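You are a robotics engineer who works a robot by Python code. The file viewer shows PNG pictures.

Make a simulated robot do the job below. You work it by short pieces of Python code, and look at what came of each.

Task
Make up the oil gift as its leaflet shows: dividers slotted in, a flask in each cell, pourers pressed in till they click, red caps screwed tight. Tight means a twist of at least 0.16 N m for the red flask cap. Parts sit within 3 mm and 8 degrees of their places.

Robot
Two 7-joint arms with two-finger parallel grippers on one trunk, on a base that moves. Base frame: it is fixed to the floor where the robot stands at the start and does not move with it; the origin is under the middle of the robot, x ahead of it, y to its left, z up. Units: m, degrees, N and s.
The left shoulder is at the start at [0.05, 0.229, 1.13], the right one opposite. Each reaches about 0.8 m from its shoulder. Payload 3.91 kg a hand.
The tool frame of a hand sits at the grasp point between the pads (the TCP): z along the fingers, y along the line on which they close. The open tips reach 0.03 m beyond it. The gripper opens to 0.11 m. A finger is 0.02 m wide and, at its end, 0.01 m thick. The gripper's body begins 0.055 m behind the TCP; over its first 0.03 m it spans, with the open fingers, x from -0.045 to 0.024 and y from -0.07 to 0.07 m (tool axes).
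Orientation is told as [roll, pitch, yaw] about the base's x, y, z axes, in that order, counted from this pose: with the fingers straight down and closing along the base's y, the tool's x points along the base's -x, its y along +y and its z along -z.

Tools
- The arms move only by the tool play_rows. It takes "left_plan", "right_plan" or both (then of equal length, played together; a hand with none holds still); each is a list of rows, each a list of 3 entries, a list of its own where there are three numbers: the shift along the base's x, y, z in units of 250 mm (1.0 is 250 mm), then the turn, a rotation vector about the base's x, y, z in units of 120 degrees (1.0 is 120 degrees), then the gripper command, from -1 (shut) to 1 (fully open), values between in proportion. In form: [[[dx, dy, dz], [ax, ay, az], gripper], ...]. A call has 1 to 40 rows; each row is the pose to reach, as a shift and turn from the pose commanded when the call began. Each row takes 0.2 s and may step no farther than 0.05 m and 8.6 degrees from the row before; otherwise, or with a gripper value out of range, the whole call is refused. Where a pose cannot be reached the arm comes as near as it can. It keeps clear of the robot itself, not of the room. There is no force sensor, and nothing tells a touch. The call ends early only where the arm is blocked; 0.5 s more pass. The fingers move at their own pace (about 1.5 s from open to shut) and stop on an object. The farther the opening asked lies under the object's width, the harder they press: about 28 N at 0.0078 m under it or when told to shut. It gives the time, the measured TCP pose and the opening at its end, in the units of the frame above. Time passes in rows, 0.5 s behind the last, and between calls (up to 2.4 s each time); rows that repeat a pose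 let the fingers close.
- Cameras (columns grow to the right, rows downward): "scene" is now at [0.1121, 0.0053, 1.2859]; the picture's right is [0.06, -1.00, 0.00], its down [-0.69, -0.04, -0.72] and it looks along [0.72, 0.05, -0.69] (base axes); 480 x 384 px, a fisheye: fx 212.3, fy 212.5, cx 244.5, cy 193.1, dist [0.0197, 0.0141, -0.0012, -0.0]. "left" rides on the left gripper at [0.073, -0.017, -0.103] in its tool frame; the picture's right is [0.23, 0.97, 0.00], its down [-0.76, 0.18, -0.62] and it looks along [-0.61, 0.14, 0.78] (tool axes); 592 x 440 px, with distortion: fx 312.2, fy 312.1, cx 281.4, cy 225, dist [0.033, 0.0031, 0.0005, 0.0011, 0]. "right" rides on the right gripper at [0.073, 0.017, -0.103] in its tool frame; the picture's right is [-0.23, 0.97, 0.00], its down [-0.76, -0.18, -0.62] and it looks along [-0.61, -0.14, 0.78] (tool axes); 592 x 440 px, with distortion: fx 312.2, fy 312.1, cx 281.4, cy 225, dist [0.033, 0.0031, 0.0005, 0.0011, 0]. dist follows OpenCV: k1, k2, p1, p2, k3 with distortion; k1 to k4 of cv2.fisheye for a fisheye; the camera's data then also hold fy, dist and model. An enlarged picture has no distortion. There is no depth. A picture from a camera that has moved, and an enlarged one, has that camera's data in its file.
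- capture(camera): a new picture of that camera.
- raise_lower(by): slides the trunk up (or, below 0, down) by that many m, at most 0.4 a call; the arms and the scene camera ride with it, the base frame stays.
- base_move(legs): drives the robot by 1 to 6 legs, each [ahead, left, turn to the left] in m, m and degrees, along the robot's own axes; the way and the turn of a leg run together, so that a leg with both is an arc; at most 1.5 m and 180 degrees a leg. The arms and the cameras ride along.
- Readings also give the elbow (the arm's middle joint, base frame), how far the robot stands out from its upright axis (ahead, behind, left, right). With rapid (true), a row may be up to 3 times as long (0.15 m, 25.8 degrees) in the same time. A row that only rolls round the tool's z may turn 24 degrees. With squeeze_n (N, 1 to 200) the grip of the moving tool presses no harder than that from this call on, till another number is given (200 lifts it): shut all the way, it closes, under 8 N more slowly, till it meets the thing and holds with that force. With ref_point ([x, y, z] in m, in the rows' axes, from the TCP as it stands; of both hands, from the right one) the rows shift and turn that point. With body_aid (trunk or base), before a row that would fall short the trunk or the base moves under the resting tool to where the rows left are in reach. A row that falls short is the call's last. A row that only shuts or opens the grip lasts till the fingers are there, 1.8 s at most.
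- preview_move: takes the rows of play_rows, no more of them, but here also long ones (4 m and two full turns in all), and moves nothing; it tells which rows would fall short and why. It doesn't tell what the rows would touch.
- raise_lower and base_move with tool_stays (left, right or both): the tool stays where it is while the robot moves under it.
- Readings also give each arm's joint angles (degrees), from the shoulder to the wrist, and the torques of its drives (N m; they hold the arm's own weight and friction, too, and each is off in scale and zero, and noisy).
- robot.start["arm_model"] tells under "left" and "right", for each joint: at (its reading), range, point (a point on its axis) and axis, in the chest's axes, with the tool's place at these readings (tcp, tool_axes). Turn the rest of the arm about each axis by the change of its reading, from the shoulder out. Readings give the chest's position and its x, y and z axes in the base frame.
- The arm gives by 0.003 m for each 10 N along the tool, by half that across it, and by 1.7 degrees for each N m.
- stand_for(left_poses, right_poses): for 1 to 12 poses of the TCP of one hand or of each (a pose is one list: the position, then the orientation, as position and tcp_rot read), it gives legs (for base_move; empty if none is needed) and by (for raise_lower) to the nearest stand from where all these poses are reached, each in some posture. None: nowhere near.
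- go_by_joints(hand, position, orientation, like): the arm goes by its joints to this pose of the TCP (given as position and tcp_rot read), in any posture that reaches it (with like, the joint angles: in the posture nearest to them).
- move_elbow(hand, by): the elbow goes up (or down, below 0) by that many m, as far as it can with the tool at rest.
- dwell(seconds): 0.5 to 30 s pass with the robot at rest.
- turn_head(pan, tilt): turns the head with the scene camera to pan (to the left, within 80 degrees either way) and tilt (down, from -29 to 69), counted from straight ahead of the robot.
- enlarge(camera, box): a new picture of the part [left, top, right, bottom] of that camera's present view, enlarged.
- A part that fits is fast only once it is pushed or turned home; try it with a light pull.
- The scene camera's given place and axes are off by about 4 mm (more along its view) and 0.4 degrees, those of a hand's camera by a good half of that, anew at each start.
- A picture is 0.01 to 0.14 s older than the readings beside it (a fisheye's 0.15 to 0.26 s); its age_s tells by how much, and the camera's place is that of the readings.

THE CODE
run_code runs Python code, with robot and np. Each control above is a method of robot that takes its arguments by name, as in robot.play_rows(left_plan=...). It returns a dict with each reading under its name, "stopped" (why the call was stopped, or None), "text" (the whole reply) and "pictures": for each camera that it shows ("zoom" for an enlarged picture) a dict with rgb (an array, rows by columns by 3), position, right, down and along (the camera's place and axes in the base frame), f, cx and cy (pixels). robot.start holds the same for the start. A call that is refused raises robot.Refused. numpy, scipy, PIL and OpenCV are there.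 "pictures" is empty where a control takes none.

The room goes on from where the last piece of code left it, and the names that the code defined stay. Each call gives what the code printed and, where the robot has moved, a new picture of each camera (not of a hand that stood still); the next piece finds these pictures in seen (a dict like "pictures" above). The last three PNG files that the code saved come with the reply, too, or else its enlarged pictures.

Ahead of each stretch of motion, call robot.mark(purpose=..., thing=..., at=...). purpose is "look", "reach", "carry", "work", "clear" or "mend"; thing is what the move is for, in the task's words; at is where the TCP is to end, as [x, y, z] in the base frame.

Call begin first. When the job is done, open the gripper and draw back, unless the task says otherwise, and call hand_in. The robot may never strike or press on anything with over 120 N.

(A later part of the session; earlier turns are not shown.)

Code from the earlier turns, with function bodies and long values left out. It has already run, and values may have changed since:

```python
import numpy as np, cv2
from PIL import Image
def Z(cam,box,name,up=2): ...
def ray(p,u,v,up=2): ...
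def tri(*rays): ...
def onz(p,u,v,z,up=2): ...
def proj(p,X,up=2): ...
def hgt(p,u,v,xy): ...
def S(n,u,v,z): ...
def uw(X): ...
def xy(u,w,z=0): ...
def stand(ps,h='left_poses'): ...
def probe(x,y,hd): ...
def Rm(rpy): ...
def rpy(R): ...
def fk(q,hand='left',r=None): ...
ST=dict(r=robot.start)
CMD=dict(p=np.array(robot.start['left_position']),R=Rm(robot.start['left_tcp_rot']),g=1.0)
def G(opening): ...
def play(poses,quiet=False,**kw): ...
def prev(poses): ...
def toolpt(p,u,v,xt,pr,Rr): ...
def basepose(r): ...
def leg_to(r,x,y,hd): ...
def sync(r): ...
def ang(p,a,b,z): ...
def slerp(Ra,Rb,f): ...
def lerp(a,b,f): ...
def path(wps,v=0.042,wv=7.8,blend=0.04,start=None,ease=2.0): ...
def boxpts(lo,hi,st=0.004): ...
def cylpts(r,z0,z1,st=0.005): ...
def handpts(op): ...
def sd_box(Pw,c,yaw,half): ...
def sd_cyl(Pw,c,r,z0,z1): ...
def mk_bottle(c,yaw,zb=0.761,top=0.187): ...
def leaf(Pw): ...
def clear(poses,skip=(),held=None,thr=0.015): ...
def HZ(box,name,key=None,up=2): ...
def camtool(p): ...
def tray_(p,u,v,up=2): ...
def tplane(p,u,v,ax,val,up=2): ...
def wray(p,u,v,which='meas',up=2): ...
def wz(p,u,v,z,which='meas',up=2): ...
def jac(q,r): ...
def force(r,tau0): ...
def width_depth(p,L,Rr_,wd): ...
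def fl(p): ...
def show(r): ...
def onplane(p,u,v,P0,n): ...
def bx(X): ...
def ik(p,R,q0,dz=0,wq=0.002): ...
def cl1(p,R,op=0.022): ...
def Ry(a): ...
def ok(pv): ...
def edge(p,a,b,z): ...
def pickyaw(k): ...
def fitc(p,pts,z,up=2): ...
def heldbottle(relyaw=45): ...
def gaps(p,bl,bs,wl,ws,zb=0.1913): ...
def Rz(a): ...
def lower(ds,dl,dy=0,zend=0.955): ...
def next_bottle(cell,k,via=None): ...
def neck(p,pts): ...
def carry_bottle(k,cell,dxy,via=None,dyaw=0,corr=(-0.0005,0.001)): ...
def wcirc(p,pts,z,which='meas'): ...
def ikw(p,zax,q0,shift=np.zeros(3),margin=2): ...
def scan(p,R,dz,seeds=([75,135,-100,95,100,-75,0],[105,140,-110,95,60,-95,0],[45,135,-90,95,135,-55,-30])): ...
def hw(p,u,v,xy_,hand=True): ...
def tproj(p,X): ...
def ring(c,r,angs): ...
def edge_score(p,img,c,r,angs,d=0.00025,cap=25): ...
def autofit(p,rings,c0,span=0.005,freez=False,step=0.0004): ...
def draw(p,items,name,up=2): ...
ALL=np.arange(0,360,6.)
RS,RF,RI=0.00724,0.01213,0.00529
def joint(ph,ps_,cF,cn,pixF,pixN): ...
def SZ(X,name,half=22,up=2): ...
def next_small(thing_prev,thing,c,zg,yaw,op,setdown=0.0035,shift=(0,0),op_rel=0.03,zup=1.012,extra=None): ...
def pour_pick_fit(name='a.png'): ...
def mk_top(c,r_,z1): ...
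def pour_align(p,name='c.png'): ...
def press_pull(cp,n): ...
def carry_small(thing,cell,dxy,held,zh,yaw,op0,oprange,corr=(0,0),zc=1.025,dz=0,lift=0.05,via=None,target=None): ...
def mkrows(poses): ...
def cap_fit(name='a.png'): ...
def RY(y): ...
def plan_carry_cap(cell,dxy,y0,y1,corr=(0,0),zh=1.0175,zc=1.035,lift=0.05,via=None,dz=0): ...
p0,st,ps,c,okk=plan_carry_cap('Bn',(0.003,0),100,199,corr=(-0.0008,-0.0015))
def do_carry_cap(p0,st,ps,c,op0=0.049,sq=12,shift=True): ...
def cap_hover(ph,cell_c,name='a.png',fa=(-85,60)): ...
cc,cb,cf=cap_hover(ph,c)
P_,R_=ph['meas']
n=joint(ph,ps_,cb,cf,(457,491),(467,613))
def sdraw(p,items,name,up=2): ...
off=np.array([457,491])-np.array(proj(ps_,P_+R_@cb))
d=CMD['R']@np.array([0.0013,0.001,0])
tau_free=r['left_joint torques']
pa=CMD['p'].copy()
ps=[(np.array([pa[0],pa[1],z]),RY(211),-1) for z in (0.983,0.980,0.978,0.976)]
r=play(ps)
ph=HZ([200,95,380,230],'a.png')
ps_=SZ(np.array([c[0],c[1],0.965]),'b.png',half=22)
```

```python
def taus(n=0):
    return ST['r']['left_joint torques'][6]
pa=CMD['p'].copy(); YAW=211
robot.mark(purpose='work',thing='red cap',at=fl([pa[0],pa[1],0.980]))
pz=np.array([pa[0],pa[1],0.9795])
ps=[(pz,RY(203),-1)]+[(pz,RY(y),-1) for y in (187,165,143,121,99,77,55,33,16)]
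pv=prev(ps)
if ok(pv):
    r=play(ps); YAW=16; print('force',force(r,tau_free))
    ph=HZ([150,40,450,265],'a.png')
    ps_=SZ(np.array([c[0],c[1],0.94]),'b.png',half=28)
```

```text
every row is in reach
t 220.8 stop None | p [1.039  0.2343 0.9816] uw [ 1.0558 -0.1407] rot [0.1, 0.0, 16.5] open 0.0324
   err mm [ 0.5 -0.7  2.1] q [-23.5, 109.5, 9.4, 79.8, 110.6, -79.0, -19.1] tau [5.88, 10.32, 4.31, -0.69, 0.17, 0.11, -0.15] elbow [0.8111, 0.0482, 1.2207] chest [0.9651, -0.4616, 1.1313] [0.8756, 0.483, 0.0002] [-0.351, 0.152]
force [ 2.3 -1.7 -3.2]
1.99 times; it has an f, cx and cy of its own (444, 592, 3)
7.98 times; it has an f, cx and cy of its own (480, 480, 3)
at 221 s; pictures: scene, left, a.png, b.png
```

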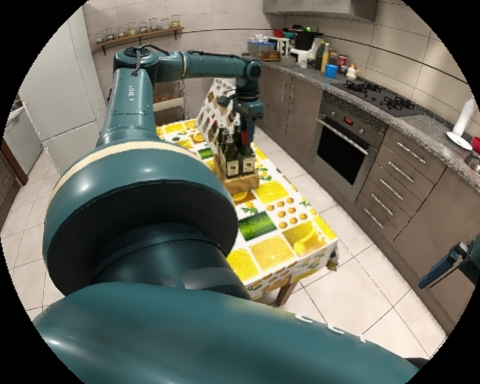

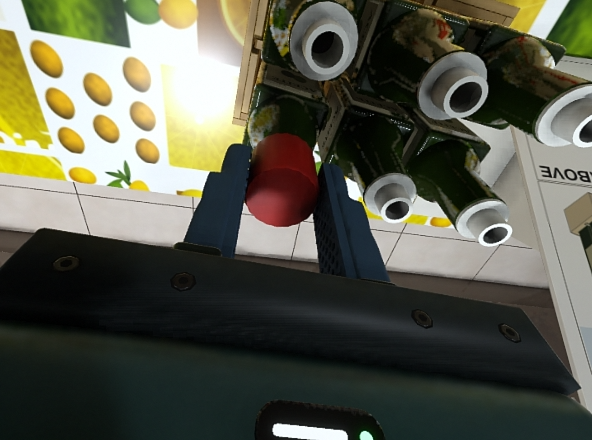

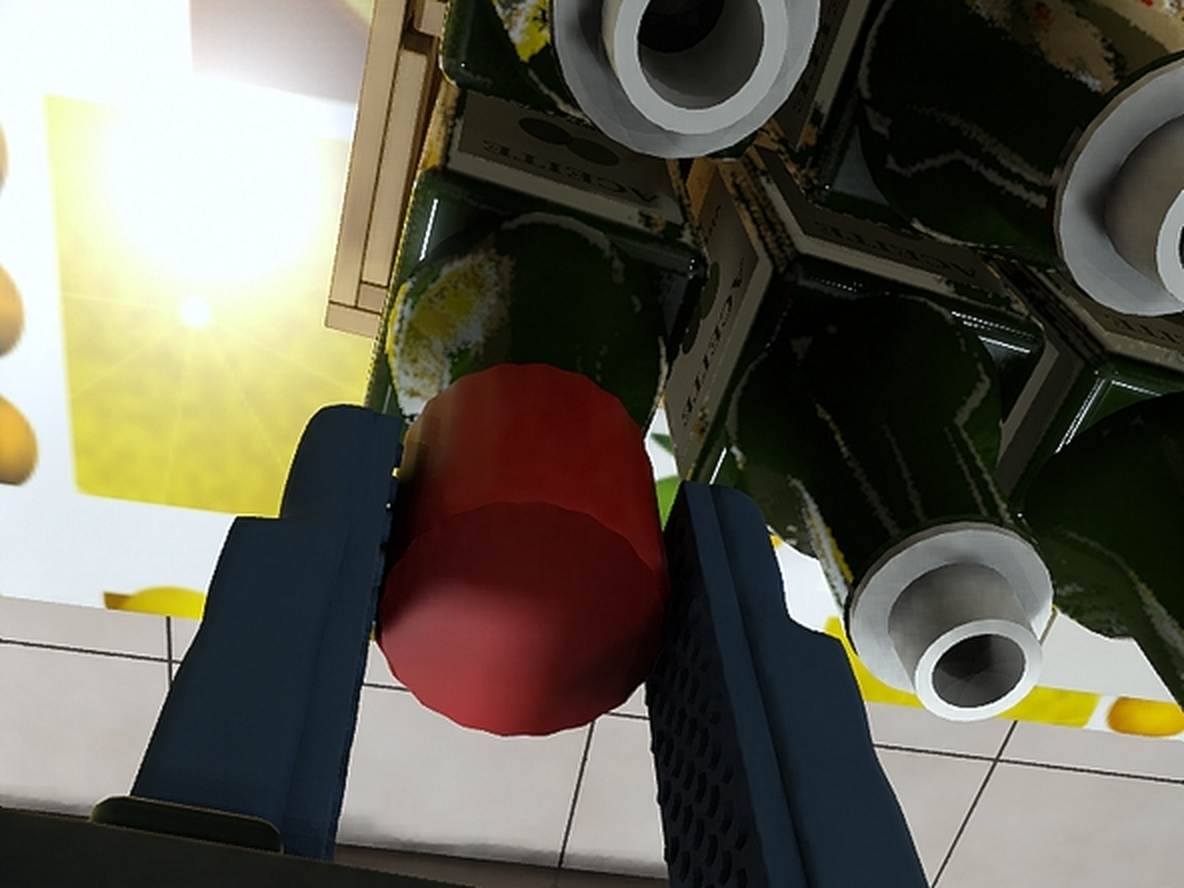

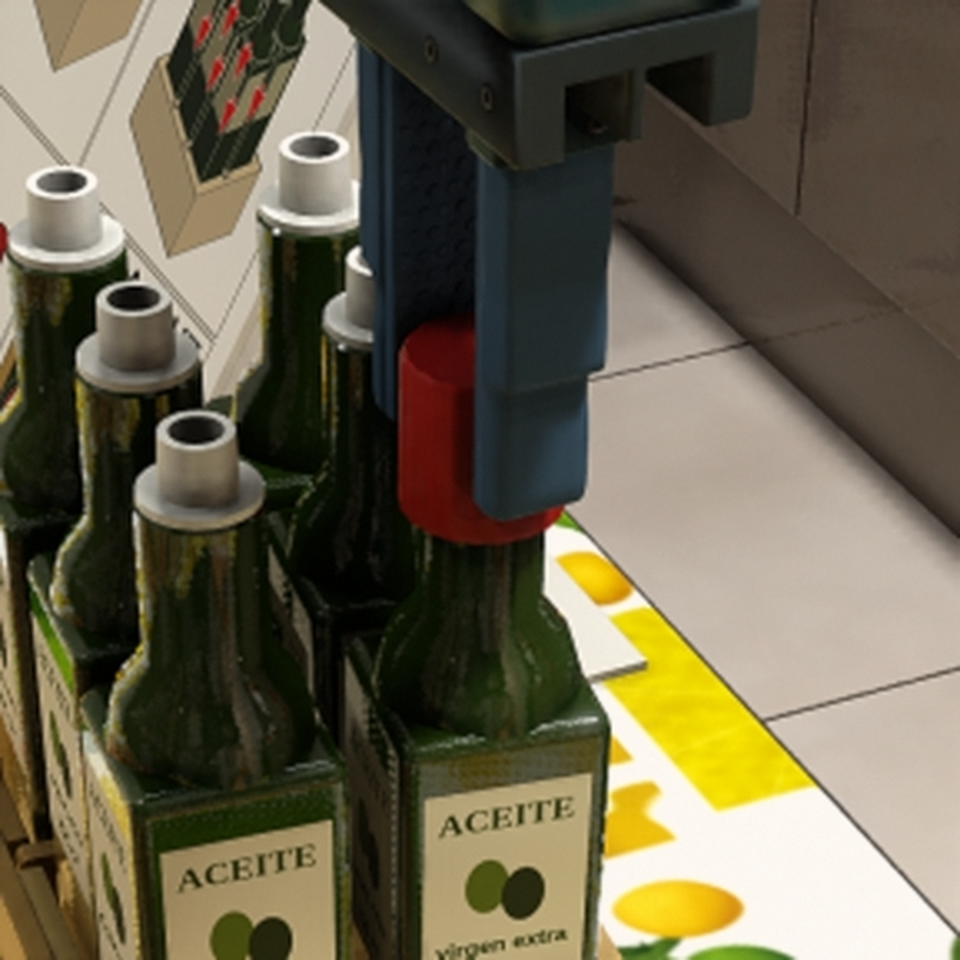

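```python
pz=np.array([pa[0],pa[1],0.9785])
ps=[(pz,RY(y),-1) for y in (8,-10,-30,-48,-62,-70)]
pv=prev(ps)
if ok(pv):
    r=play(ps); YAW=-70; print('force',force(r,tau_free))
    ph=HZ([200,95,380,230],'a.png')
    ps_=SZ(np.array([c[0],c[1],0.94]),'b.png',half=28)
    print([robot.capture(camera='left').get('left_joint torques') for i in range(3)])
```

```text
every row is in reach
t 222.4 stop None | p [1.0398 0.2344 0.9809] uw [ 1.0565 -0.1409] rot [-0.2, -0.1, -69.8] open 0.0324
   err mm [ 1.3 -0.6  2.4] q [-27.2, 106.0, 17.3, 79.4, 106.2, -82.6, -104.1] tau [5.74, 10.26, 4.57, -0.42, 0.12, 0.05, -0.13] elbow [0.8066, 0.0533, 1.206] chest [0.9651, -0.4616, 1.1313] [0.8756, 0.483, 0.0003] [-0.351, 0.152]
force [ 2.1 -1.9 -3. ]
3.30 times; it has an f, cx and cy of its own (444, 592, 3)
7.98 times; it has an f, cx and cy of its own (480, 480, 3)
[None, None, None]
at 222 s; pictures: scene, left, a.png, b.png
```

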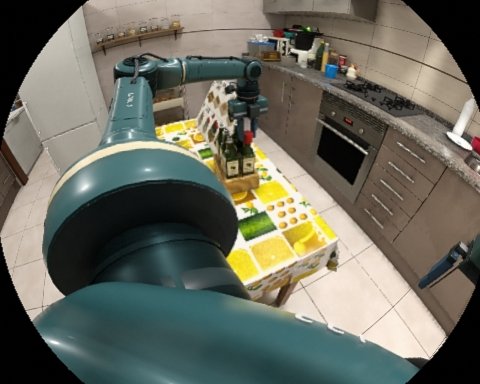

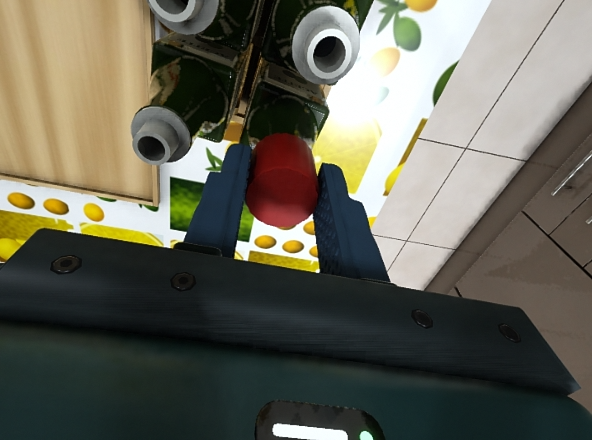

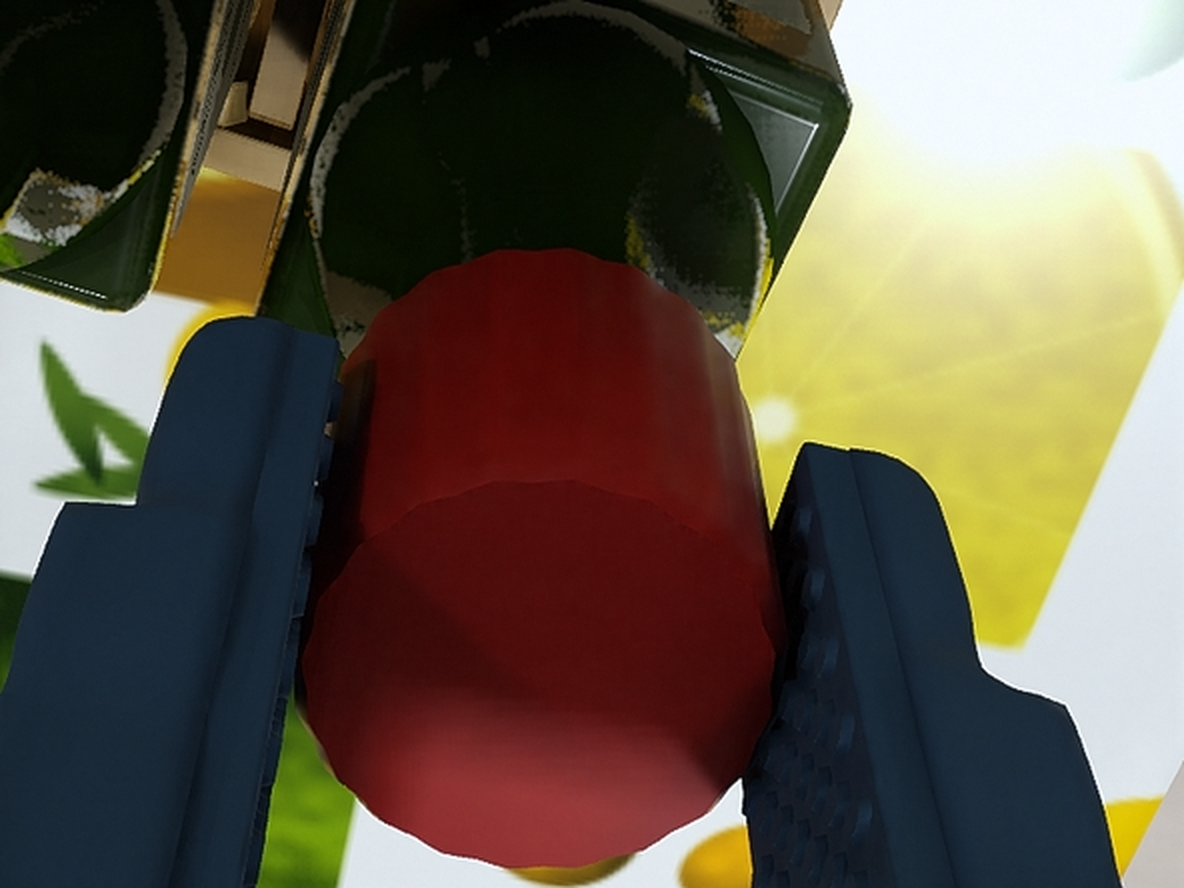

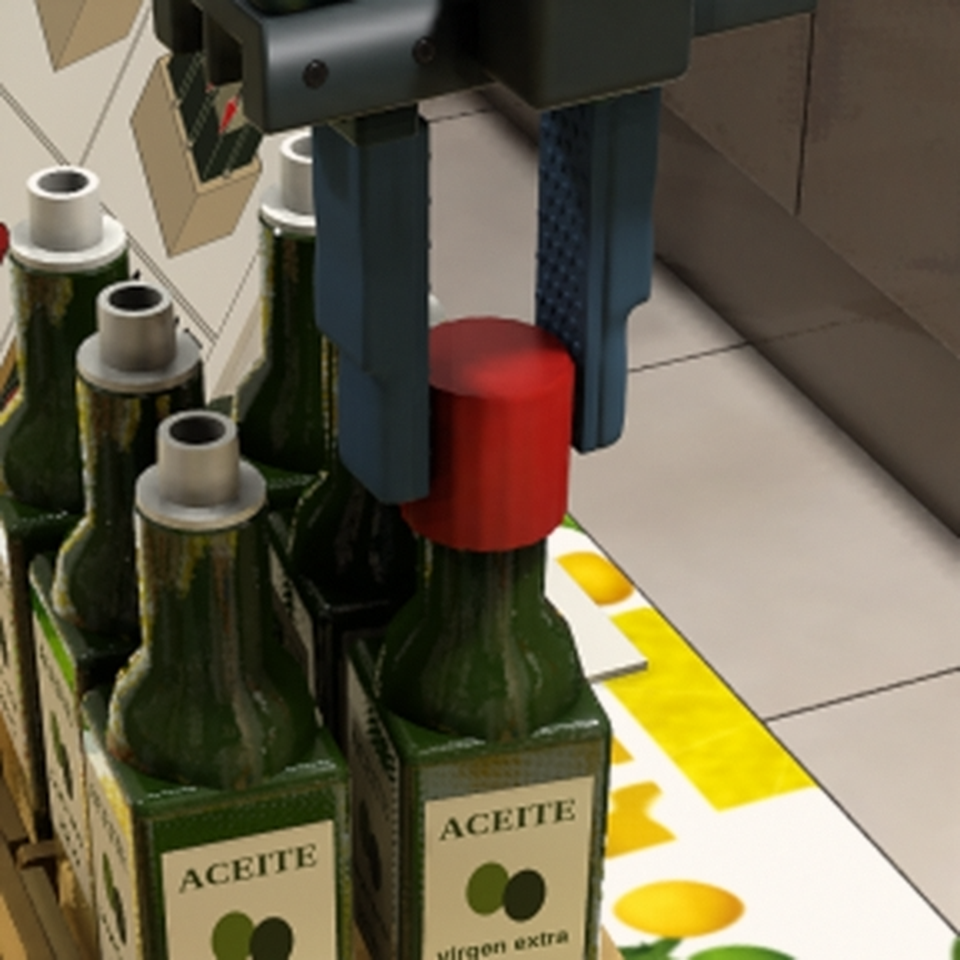

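```python
ps=[(pz,RY(y),-1) for y in (-82,-95,-105)]
pv=prev(ps)
if ok(pv):
    r=play(ps); YAW=-105; print('force',force(r,tau_free))
    ph=HZ([200,95,380,230],'a.png')
    ps_=SZ(np.array([c[0],c[1],0.94]),'b.png',half=28)
```

```text
every row is in reach
t 223.4 stop None | p [1.039  0.2347 0.9803] uw [ 1.0559 -0.1403] rot [0.0, -0.2, -104.9] open 0.0324
   err mm [ 0.5 -0.3  1.8] q [-27.9, 104.8, 19.4, 79.6, 104.7, -83.6, -139.1] tau [6.0, 10.32, 4.26, -0.5, 0.09, 0.13, -0.06] elbow [0.8064, 0.0516, 1.2] chest [0.9651, -0.4616, 1.1313] [0.8756, 0.483, 0.0002] [-0.351, 0.152]
force [ 2.2 -1.5 -3. ]
3.30 times; it has an f, cx and cy of its own (444, 592, 3)
7.98 times; it has an f, cx and cy of its own (480, 480, 3)
at 223 s; pictures: scene, left, a.png, b.png
```

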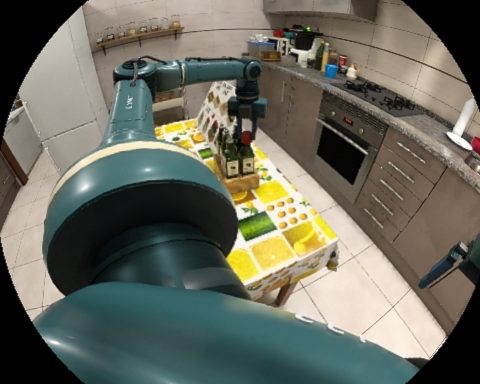

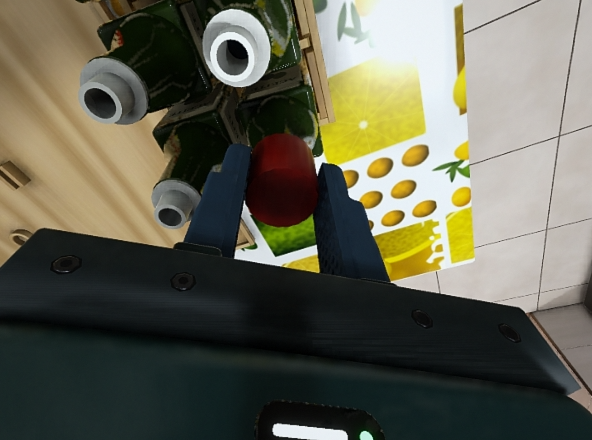

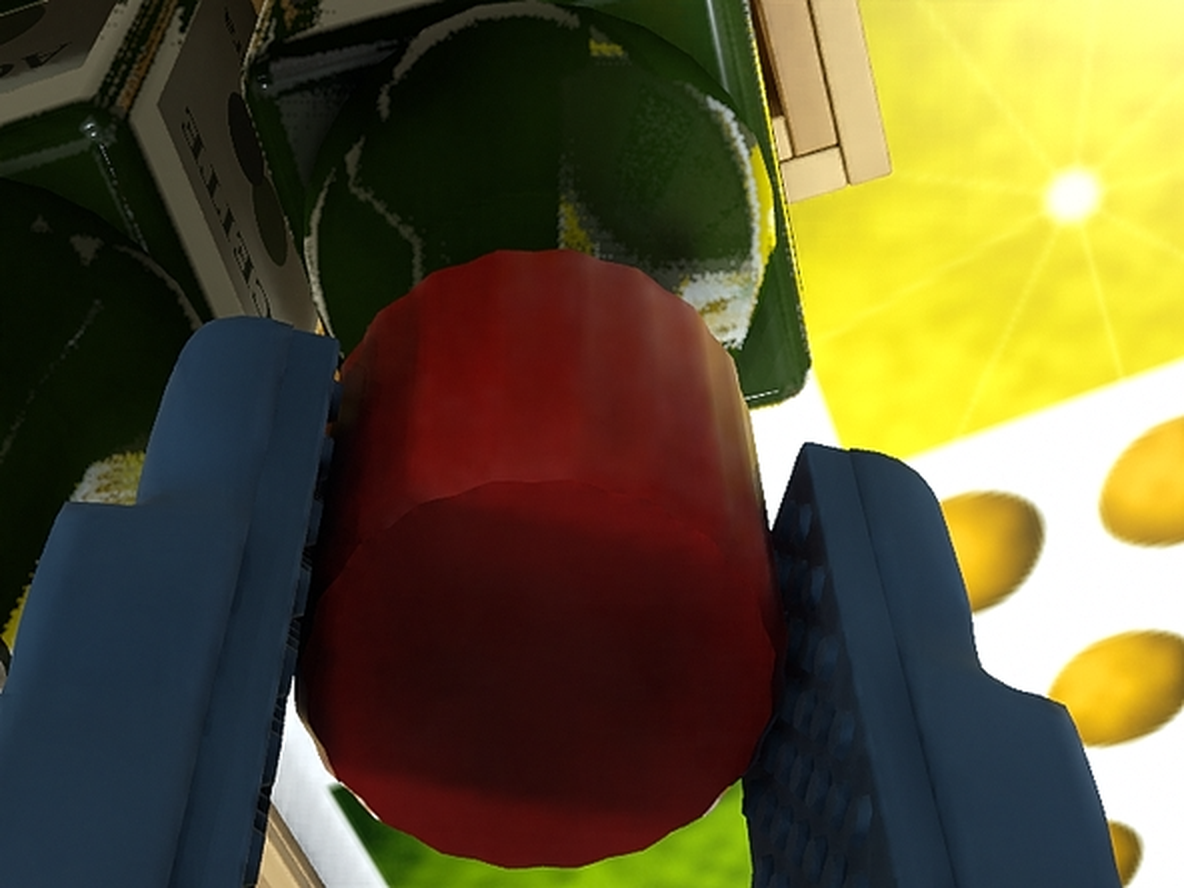

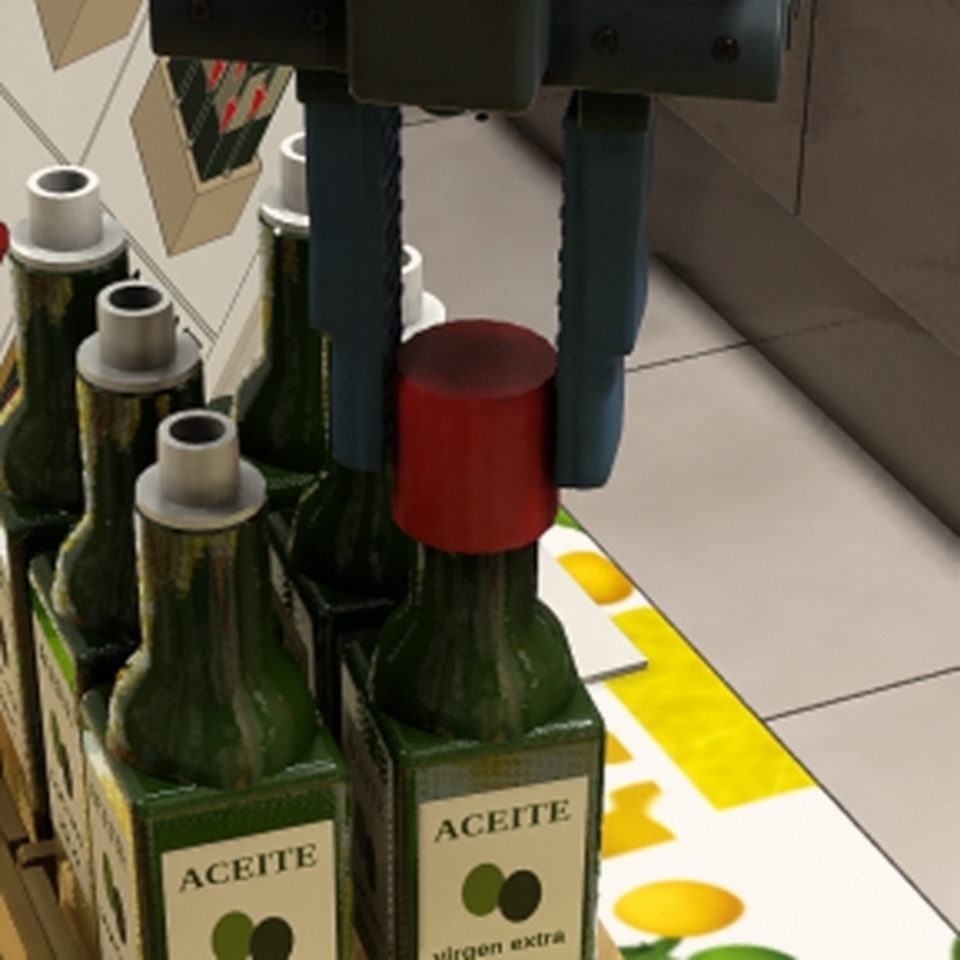

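```python
pz=np.array([pa[0],pa[1],0.978])
ps=[(pz,RY(y),-1) for y in (-113,-125,-135)]
pv=prev(ps)
if ok(pv):
    r=play(ps); YAW=-135; print('force',force(r,tau_free), r["left joints allow a turn about the tool's z of"])
    ph=HZ([200,95,380,230],'a.png')
    ps_=SZ(np.array([c[0],c[1],0.94]),'b.png',half=28)
```

```text
every row is in reach
t 224.4 stop None | p [1.0393 0.235  0.98  ] uw [ 1.0563 -0.1402] rot [-0.1, 0.0, -135.0] open 0.0324
   err mm [ 0.8 -0.   2. ] q [-28.5, 104.1, 20.9, 79.9, 103.6, -84.0, -168.8] tau [5.26, 11.37, 4.76, -0.99, 0.25, 0.07, -0.11] elbow [0.8025, 0.0532, 1.1939] chest [0.9651, -0.4615, 1.1313] [0.8756, 0.483, 0.0002] [-0.351, 0.152]
force [ 2.2 -1.9 -2.1] [0.0, -360.0]
3.30 times; it has an f, cx and cy of its own (444, 592, 3)
7.98 times; it has an f, cx and cy of its own (480, 480, 3)
at 224 s; pictures: scene, left, a.png, b.png
```

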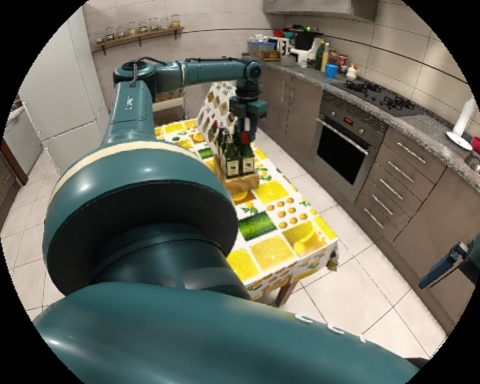

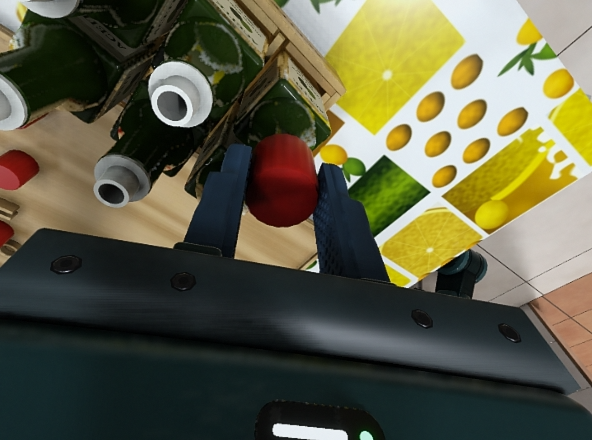

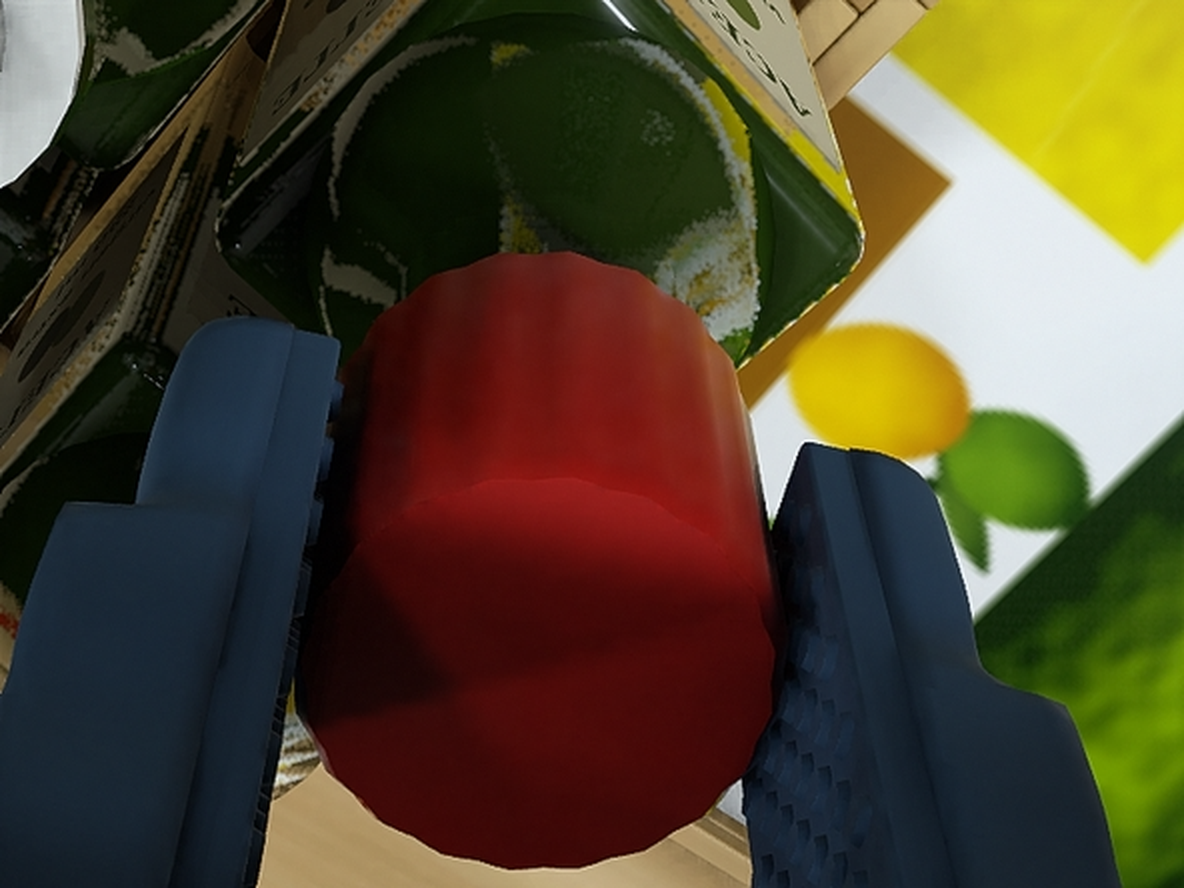

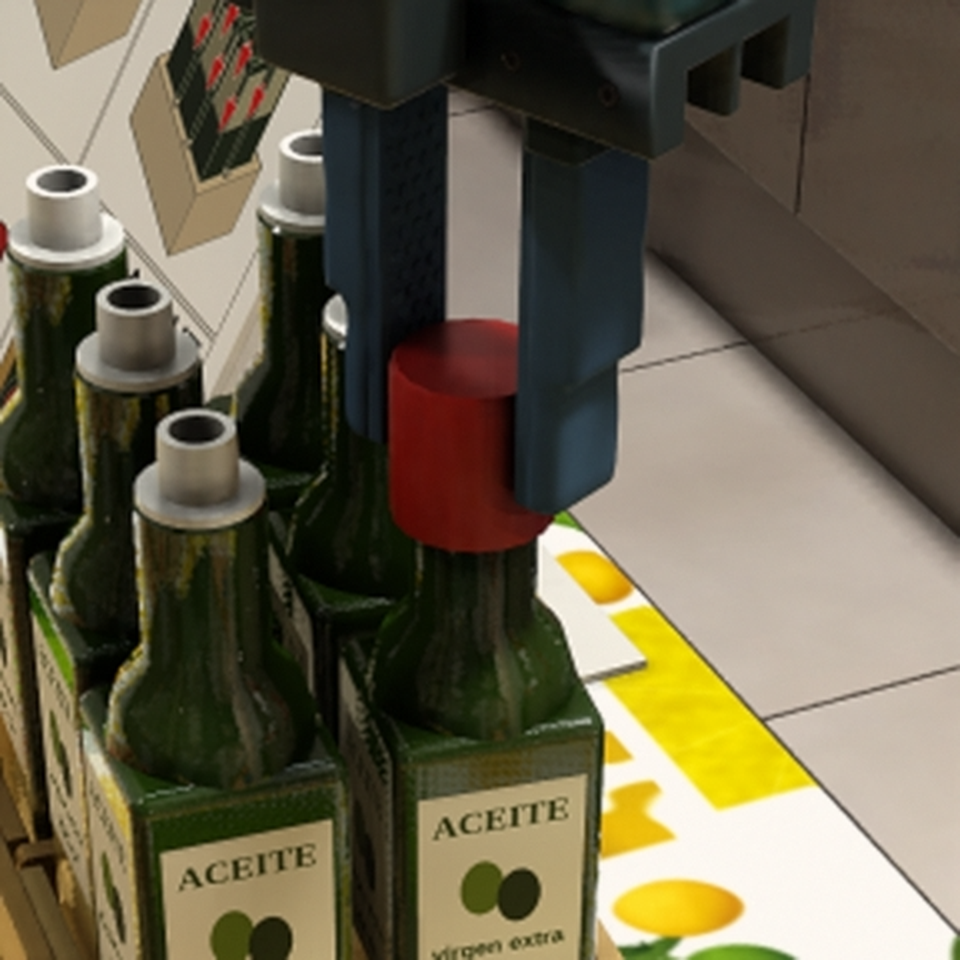

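```python
def roll(p,y0,y1,g,step=23.5,p1=None):
    """pure-roll rows with gentle start and end"""
    d=abs(y1-y0); s=np.sign(y1-y0)
    n=max(2,int(np.ceil(d/step+1)))
    w=np.ones(n); w[0]=w[-1]=0.5
    ys=y0+s*np.cumsum(w)/w.sum()*d
    return [(np.array(p),RY(y),g) for y in ys]
g1=G(0.041)
pz=np.array([pa[0],pa[1],0.978])
ps=[(pz,RY(-135),g1)]+roll(pz,-135,45,g1)+[(pz,RY(45),-1)]
clear(ps,skip=('topBn','inBn'),thr=0.015)
pv=prev(ps)
if ok(pv):
    robot.mark(purpose='work',thing='red cap',at=fl(pz))
    r=play(ps); YAW=45; tau_g=r['left_joint torques']
    if 0.029<r['left_opening']<0.034:
        r=play(roll(pz,45,0,-1,step=15)); YAW=0
    ph=HZ([200,95,380,230],'a.png')
    ps_=SZ(np.array([c[0],c[1],0.94]),'b.png',half=28)
```

```text
rows 11 clearance {('fing', 'inBm'): (0.0082, 9), ('fing', 'inFn'): (0.0084, 5), ('fing', 'topBm'): (0.0113, 9), ('fing', 'topFn'): (0.0113, 5)}
every row is in reach
t 227.9 stop None | p [1.0391 0.2364 0.9782] uw [ 1.0566 -0.1388] rot [0.0, 0.0, 45.3] open 0.0324
   err mm [0.6 1.4 0.2] q [-23.3, 110.7, 7.2, 79.8, 112.1, -77.1, 9.2] tau [7.26, 11.5, 4.71, -1.7, 0.06, -0.12, -0.07] elbow [0.8125, 0.0457, 1.2262] chest [0.9651, -0.4613, 1.1314] [0.8756, 0.4831, 0.0] [-0.351, 0.152]
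t 229.1 stop None | p [1.0396 0.2359 0.9778] uw [ 1.0569 -0.1394] rot [0.0, 0.0, 0.0] open 0.0324
   err mm [ 1.1  0.9 -0.2] q [-24.9, 107.9, 12.2, 79.8, 108.6, -79.9, -35.0] tau [6.78, 11.62, 5.46, -1.89, -0.11, -0.03, -0.12] elbow [0.807, 0.0503, 1.2133] chest [0.9651, -0.4613, 1.1314] [0.8756, 0.483, 0.0] [-0.351, 0.152]
3.30 times; it has an f, cx and cy of its own (444, 592, 3)
7.98 times; it has an f, cx and cy of its own (480, 480, 3)
at 229 s; pictures: scene, left, a.png, b.png
```

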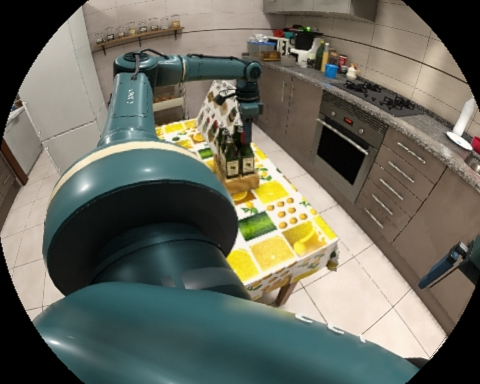

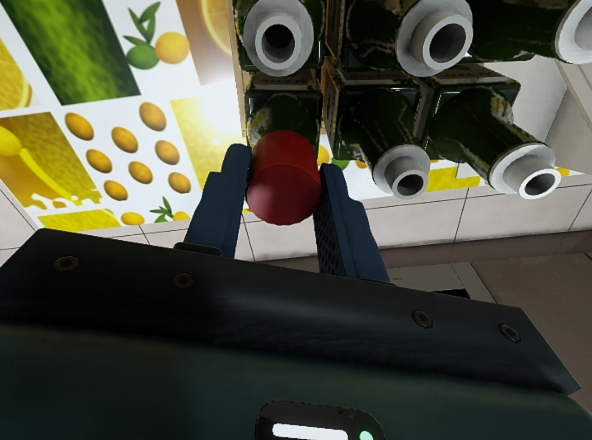

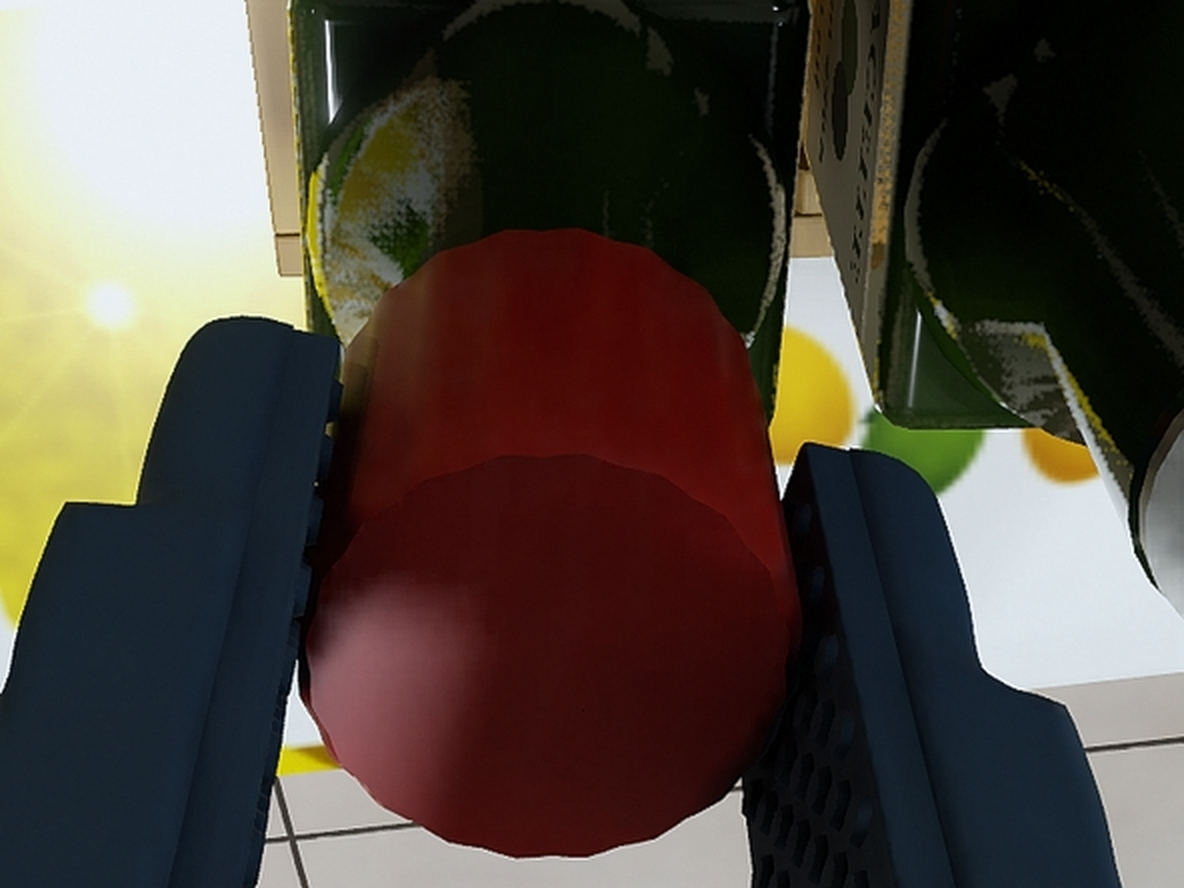

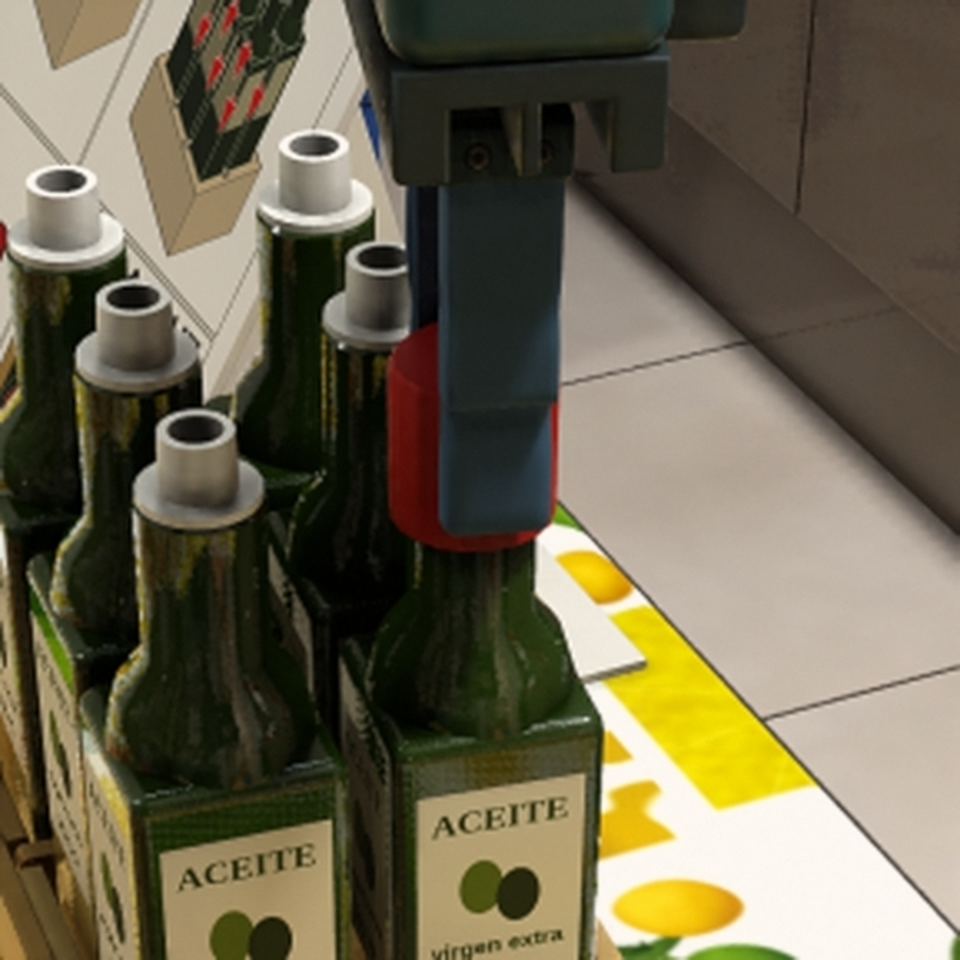

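```python
def cap_in_tool(ph,zt,name=None):
    cc,s=autofit(ph,[(0,0.015,ALL)],[0,0,zt],span=0.005)
    c2,s2=autofit(ph,[(0,0.015,ALL)],cc,span=0.0008,freez=True)
    cb,sb=autofit(ph,[(0,0.0161,np.arange(-75,50,4.))],[c2[0],c2[1],c2[2]+0.0315],span=0.002)
    print('top',cc,s,'free',c2,s2,'bottom',cb,sb)
    if name: draw(ph,[(c2,0.015,ALL,(0,255,0)),(cb,0.0161,np.arange(-80,60,6.),(255,255,0))],name)
    return c2,cb
c2,cb=cap_in_tool(ph,0.005,'a.png')
P_,R_=ph['meas']; print('cap top world',bx(P_+R_@c2),'bottom',bx(P_+R_@cb))
# is a roll with a small shift accepted?
for sh in (0.0003,0.001,0.002,0.004):
    try:
        print(sh,robot.preview_move(left_plan=mkrows([(pz+[sh,0,0],RY(-20),-1)]))['text'])
    except Exception as e: print(sh,e)
```

```text
top [ 0.0029 -0.0006  0.005 ] 17.0 free [ 0.0035 -0.0008  0.0039] 18.1 bottom [ 0.0033 -0.0009  0.0354] 22.7
cap top world [ 0.0244 -0.0511  0.9739] bottom [ 0.0245 -0.0511  0.9424]
0.0003 every row is in reach
0.001 every row is in reach
0.002 every row is in reach
0.004 every row is in reach
at 229 s; pictures: scene, a.png
```

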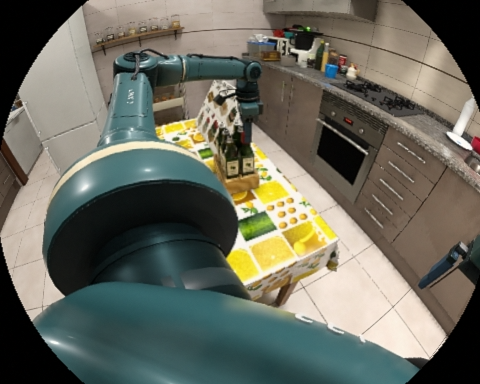

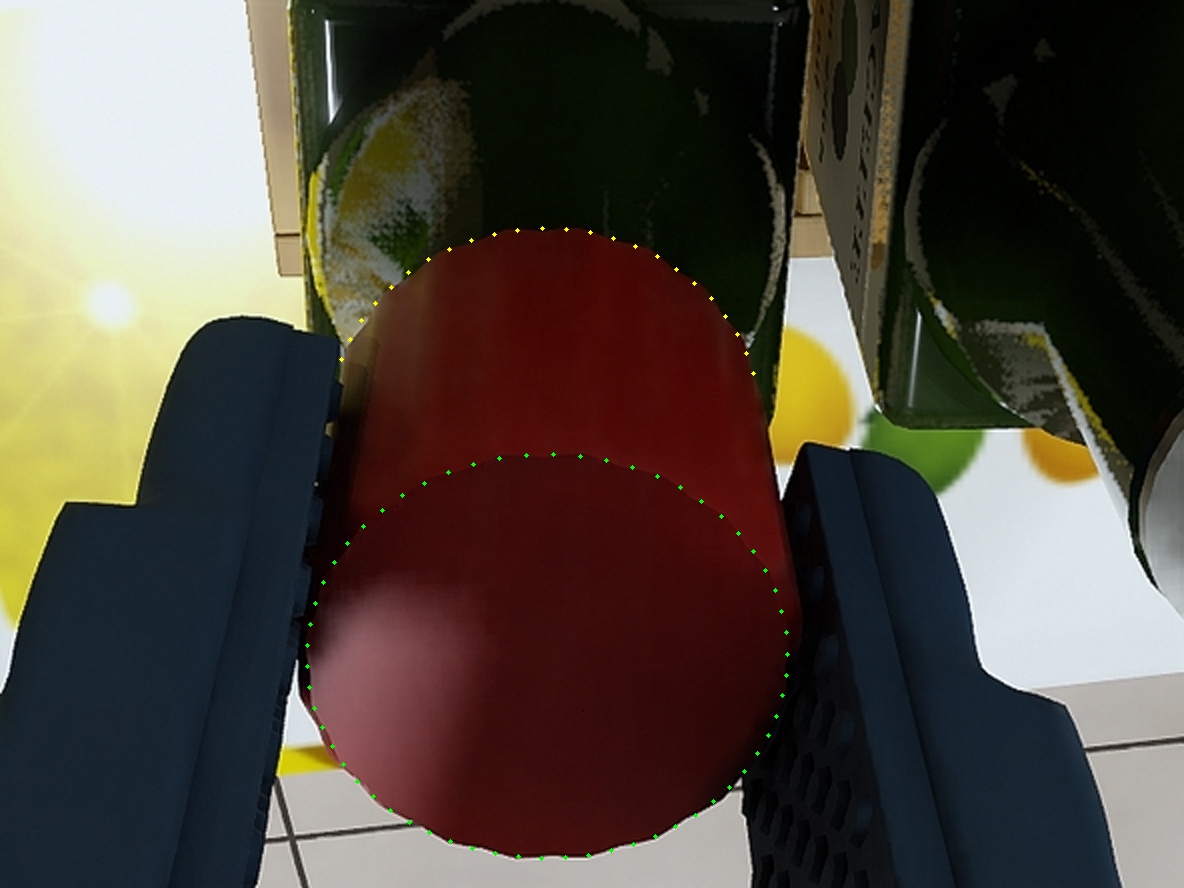

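```python
def screw(y0,y1,e=(0,0),dz=None,step=20,p0=None,g=-1):
    p0=CMD['p'] if p0 is None else p0
    e=np.array([e[0],e[1],0.]); ax=p0+RY(y0)@e
    d=abs(y1-y0); s=np.sign(y1-y0); n=max(2,int(np.ceil(d/step+1)))
    w=np.ones(n); w[0]=w[-1]=0.5; f=np.cumsum(w)/w.sum()
    if dz is None: dz=-0.003*(y0-y1)/360
    return [(ax-RY(y0+s*d*k)@e+[0,0,dz*k],RY(y0+s*d*k),g) for k in f]
ps=screw(0,-60,e=(0.0025,0),step=20)
try:
    r=play(ps); YAW=-60
except robot.Refused as ex:
    print('refused',ex)
ph=HZ([200,95,380,230],'a.png')
ps_=SZ(np.array([c[0],c[1],0.94]),'b.png',half=28)
```

```text
t 230.2 stop None | p [1.0384 0.2345 0.9771] uw [ 1.0553 -0.1403] rot [0.1, 0.0, -60.0] open 0.0324
   err mm [ 1.2  1.6 -0.4] q [-26.2, 105.1, 16.7, 80.4, 105.2, -82.3, -94.0] tau [6.2, 10.76, 4.63, -0.72, -0.01, -0.18, -0.12] elbow [0.7996, 0.0501, 1.1997] chest [0.9652, -0.4615, 1.1314] [0.8756, 0.4831, 0.0001] [-0.351, 0.152]
3.30 times; it has an f, cx and cy of its own (444, 592, 3)
7.98 times; it has an f, cx and cy of its own (480, 480, 3)
at 230 s; pictures: scene, left, a.png, b.png
```

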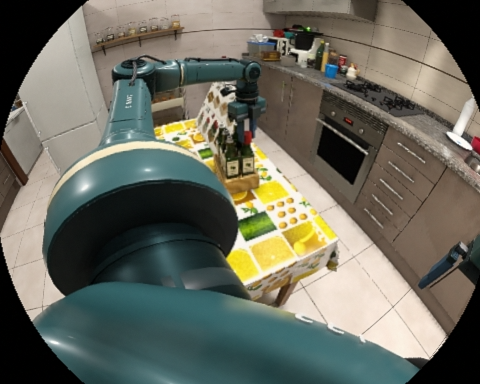

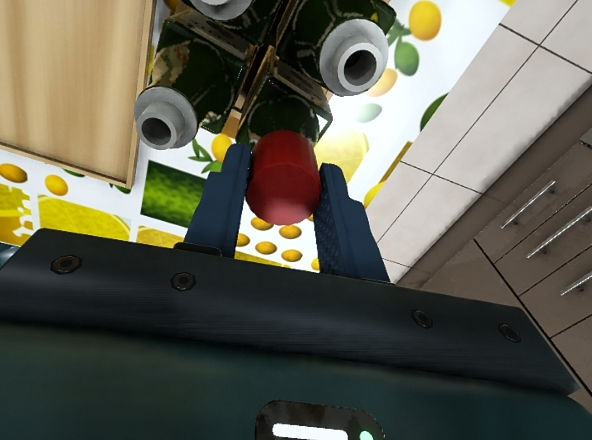

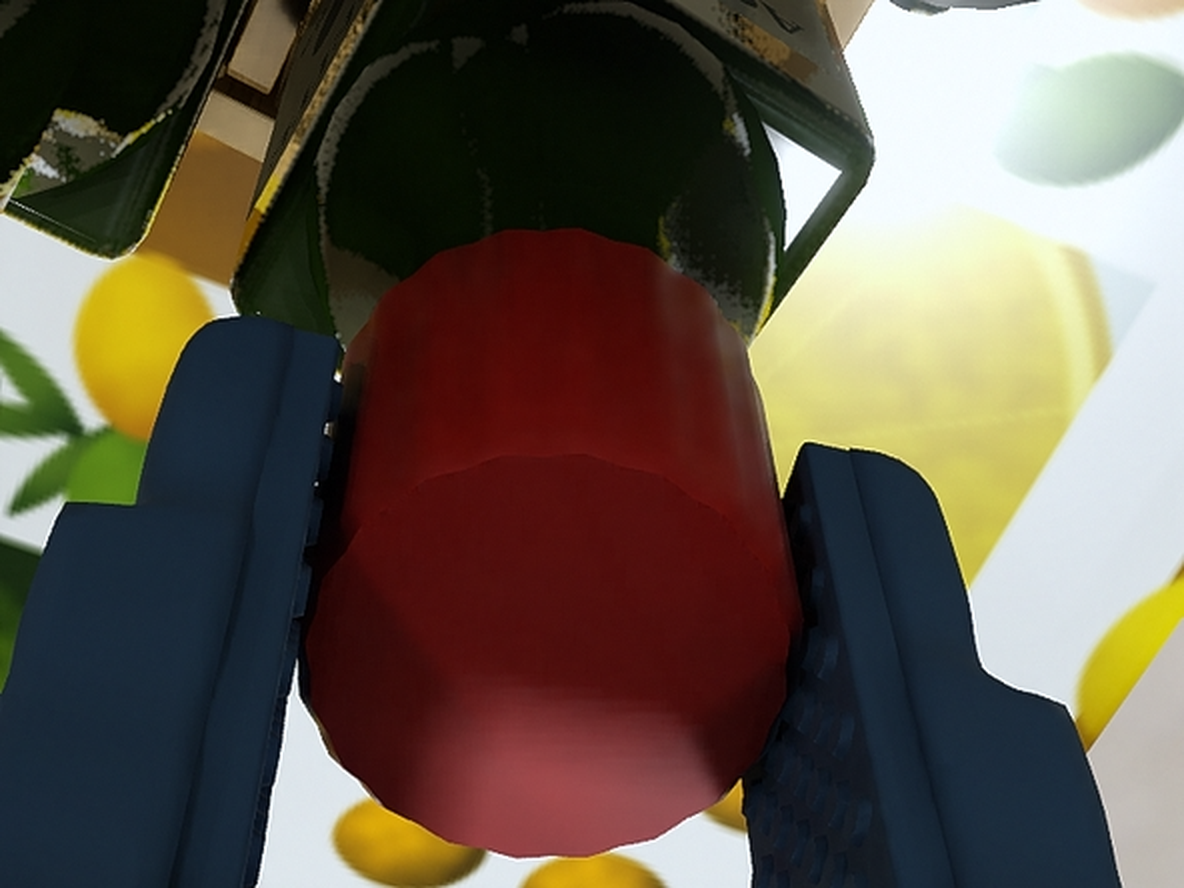

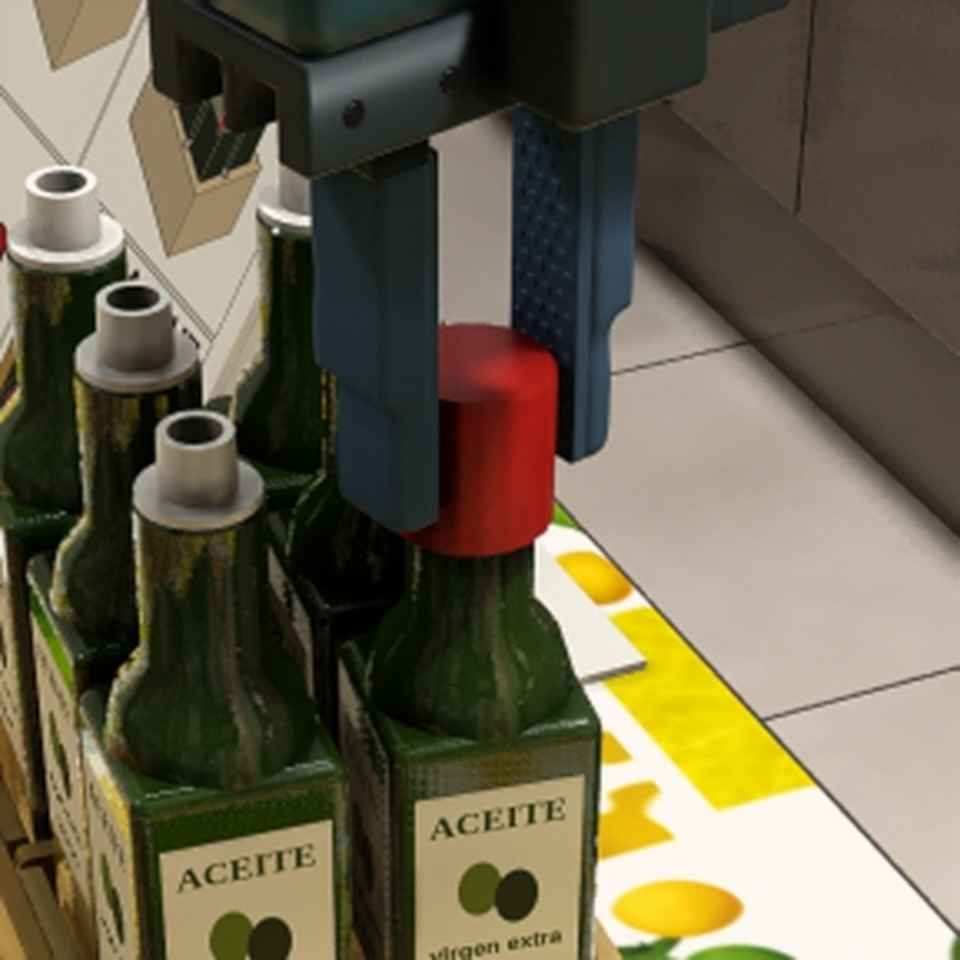

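```python
ps=screw(-60,-132,e=(0.0025,0),step=20)
r=play(ps); YAW=-132
ph=HZ([200,95,380,230],'a.png')
ps_=SZ(np.array([c[0],c[1],0.94]),'b.png',half=28)
```

```text
t 231.5 stop None | p [1.0361 0.2339 0.9775] uw [ 1.0529 -0.1401] rot [0.3, 0.3, -131.9] open 0.0324
   err mm [1.8 0.7 0.6] q [-27.3, 102.9, 20.1, 80.5, 102.8, -84.2, -165.8] tau [4.85, 11.48, 4.3, -1.37, -0.51, -0.41, -0.12] elbow [0.7936, 0.0521, 1.1915] chest [0.9653, -0.4617, 1.1314] [0.8756, 0.483, 0.0] [-0.351, 0.152]
3.30 times; it has an f, cx and cy of its own (444, 592, 3)
7.98 times; it has an f, cx and cy of its own (480, 480, 3)
at 231 s; pictures: scene, left, a.png, b.png
```

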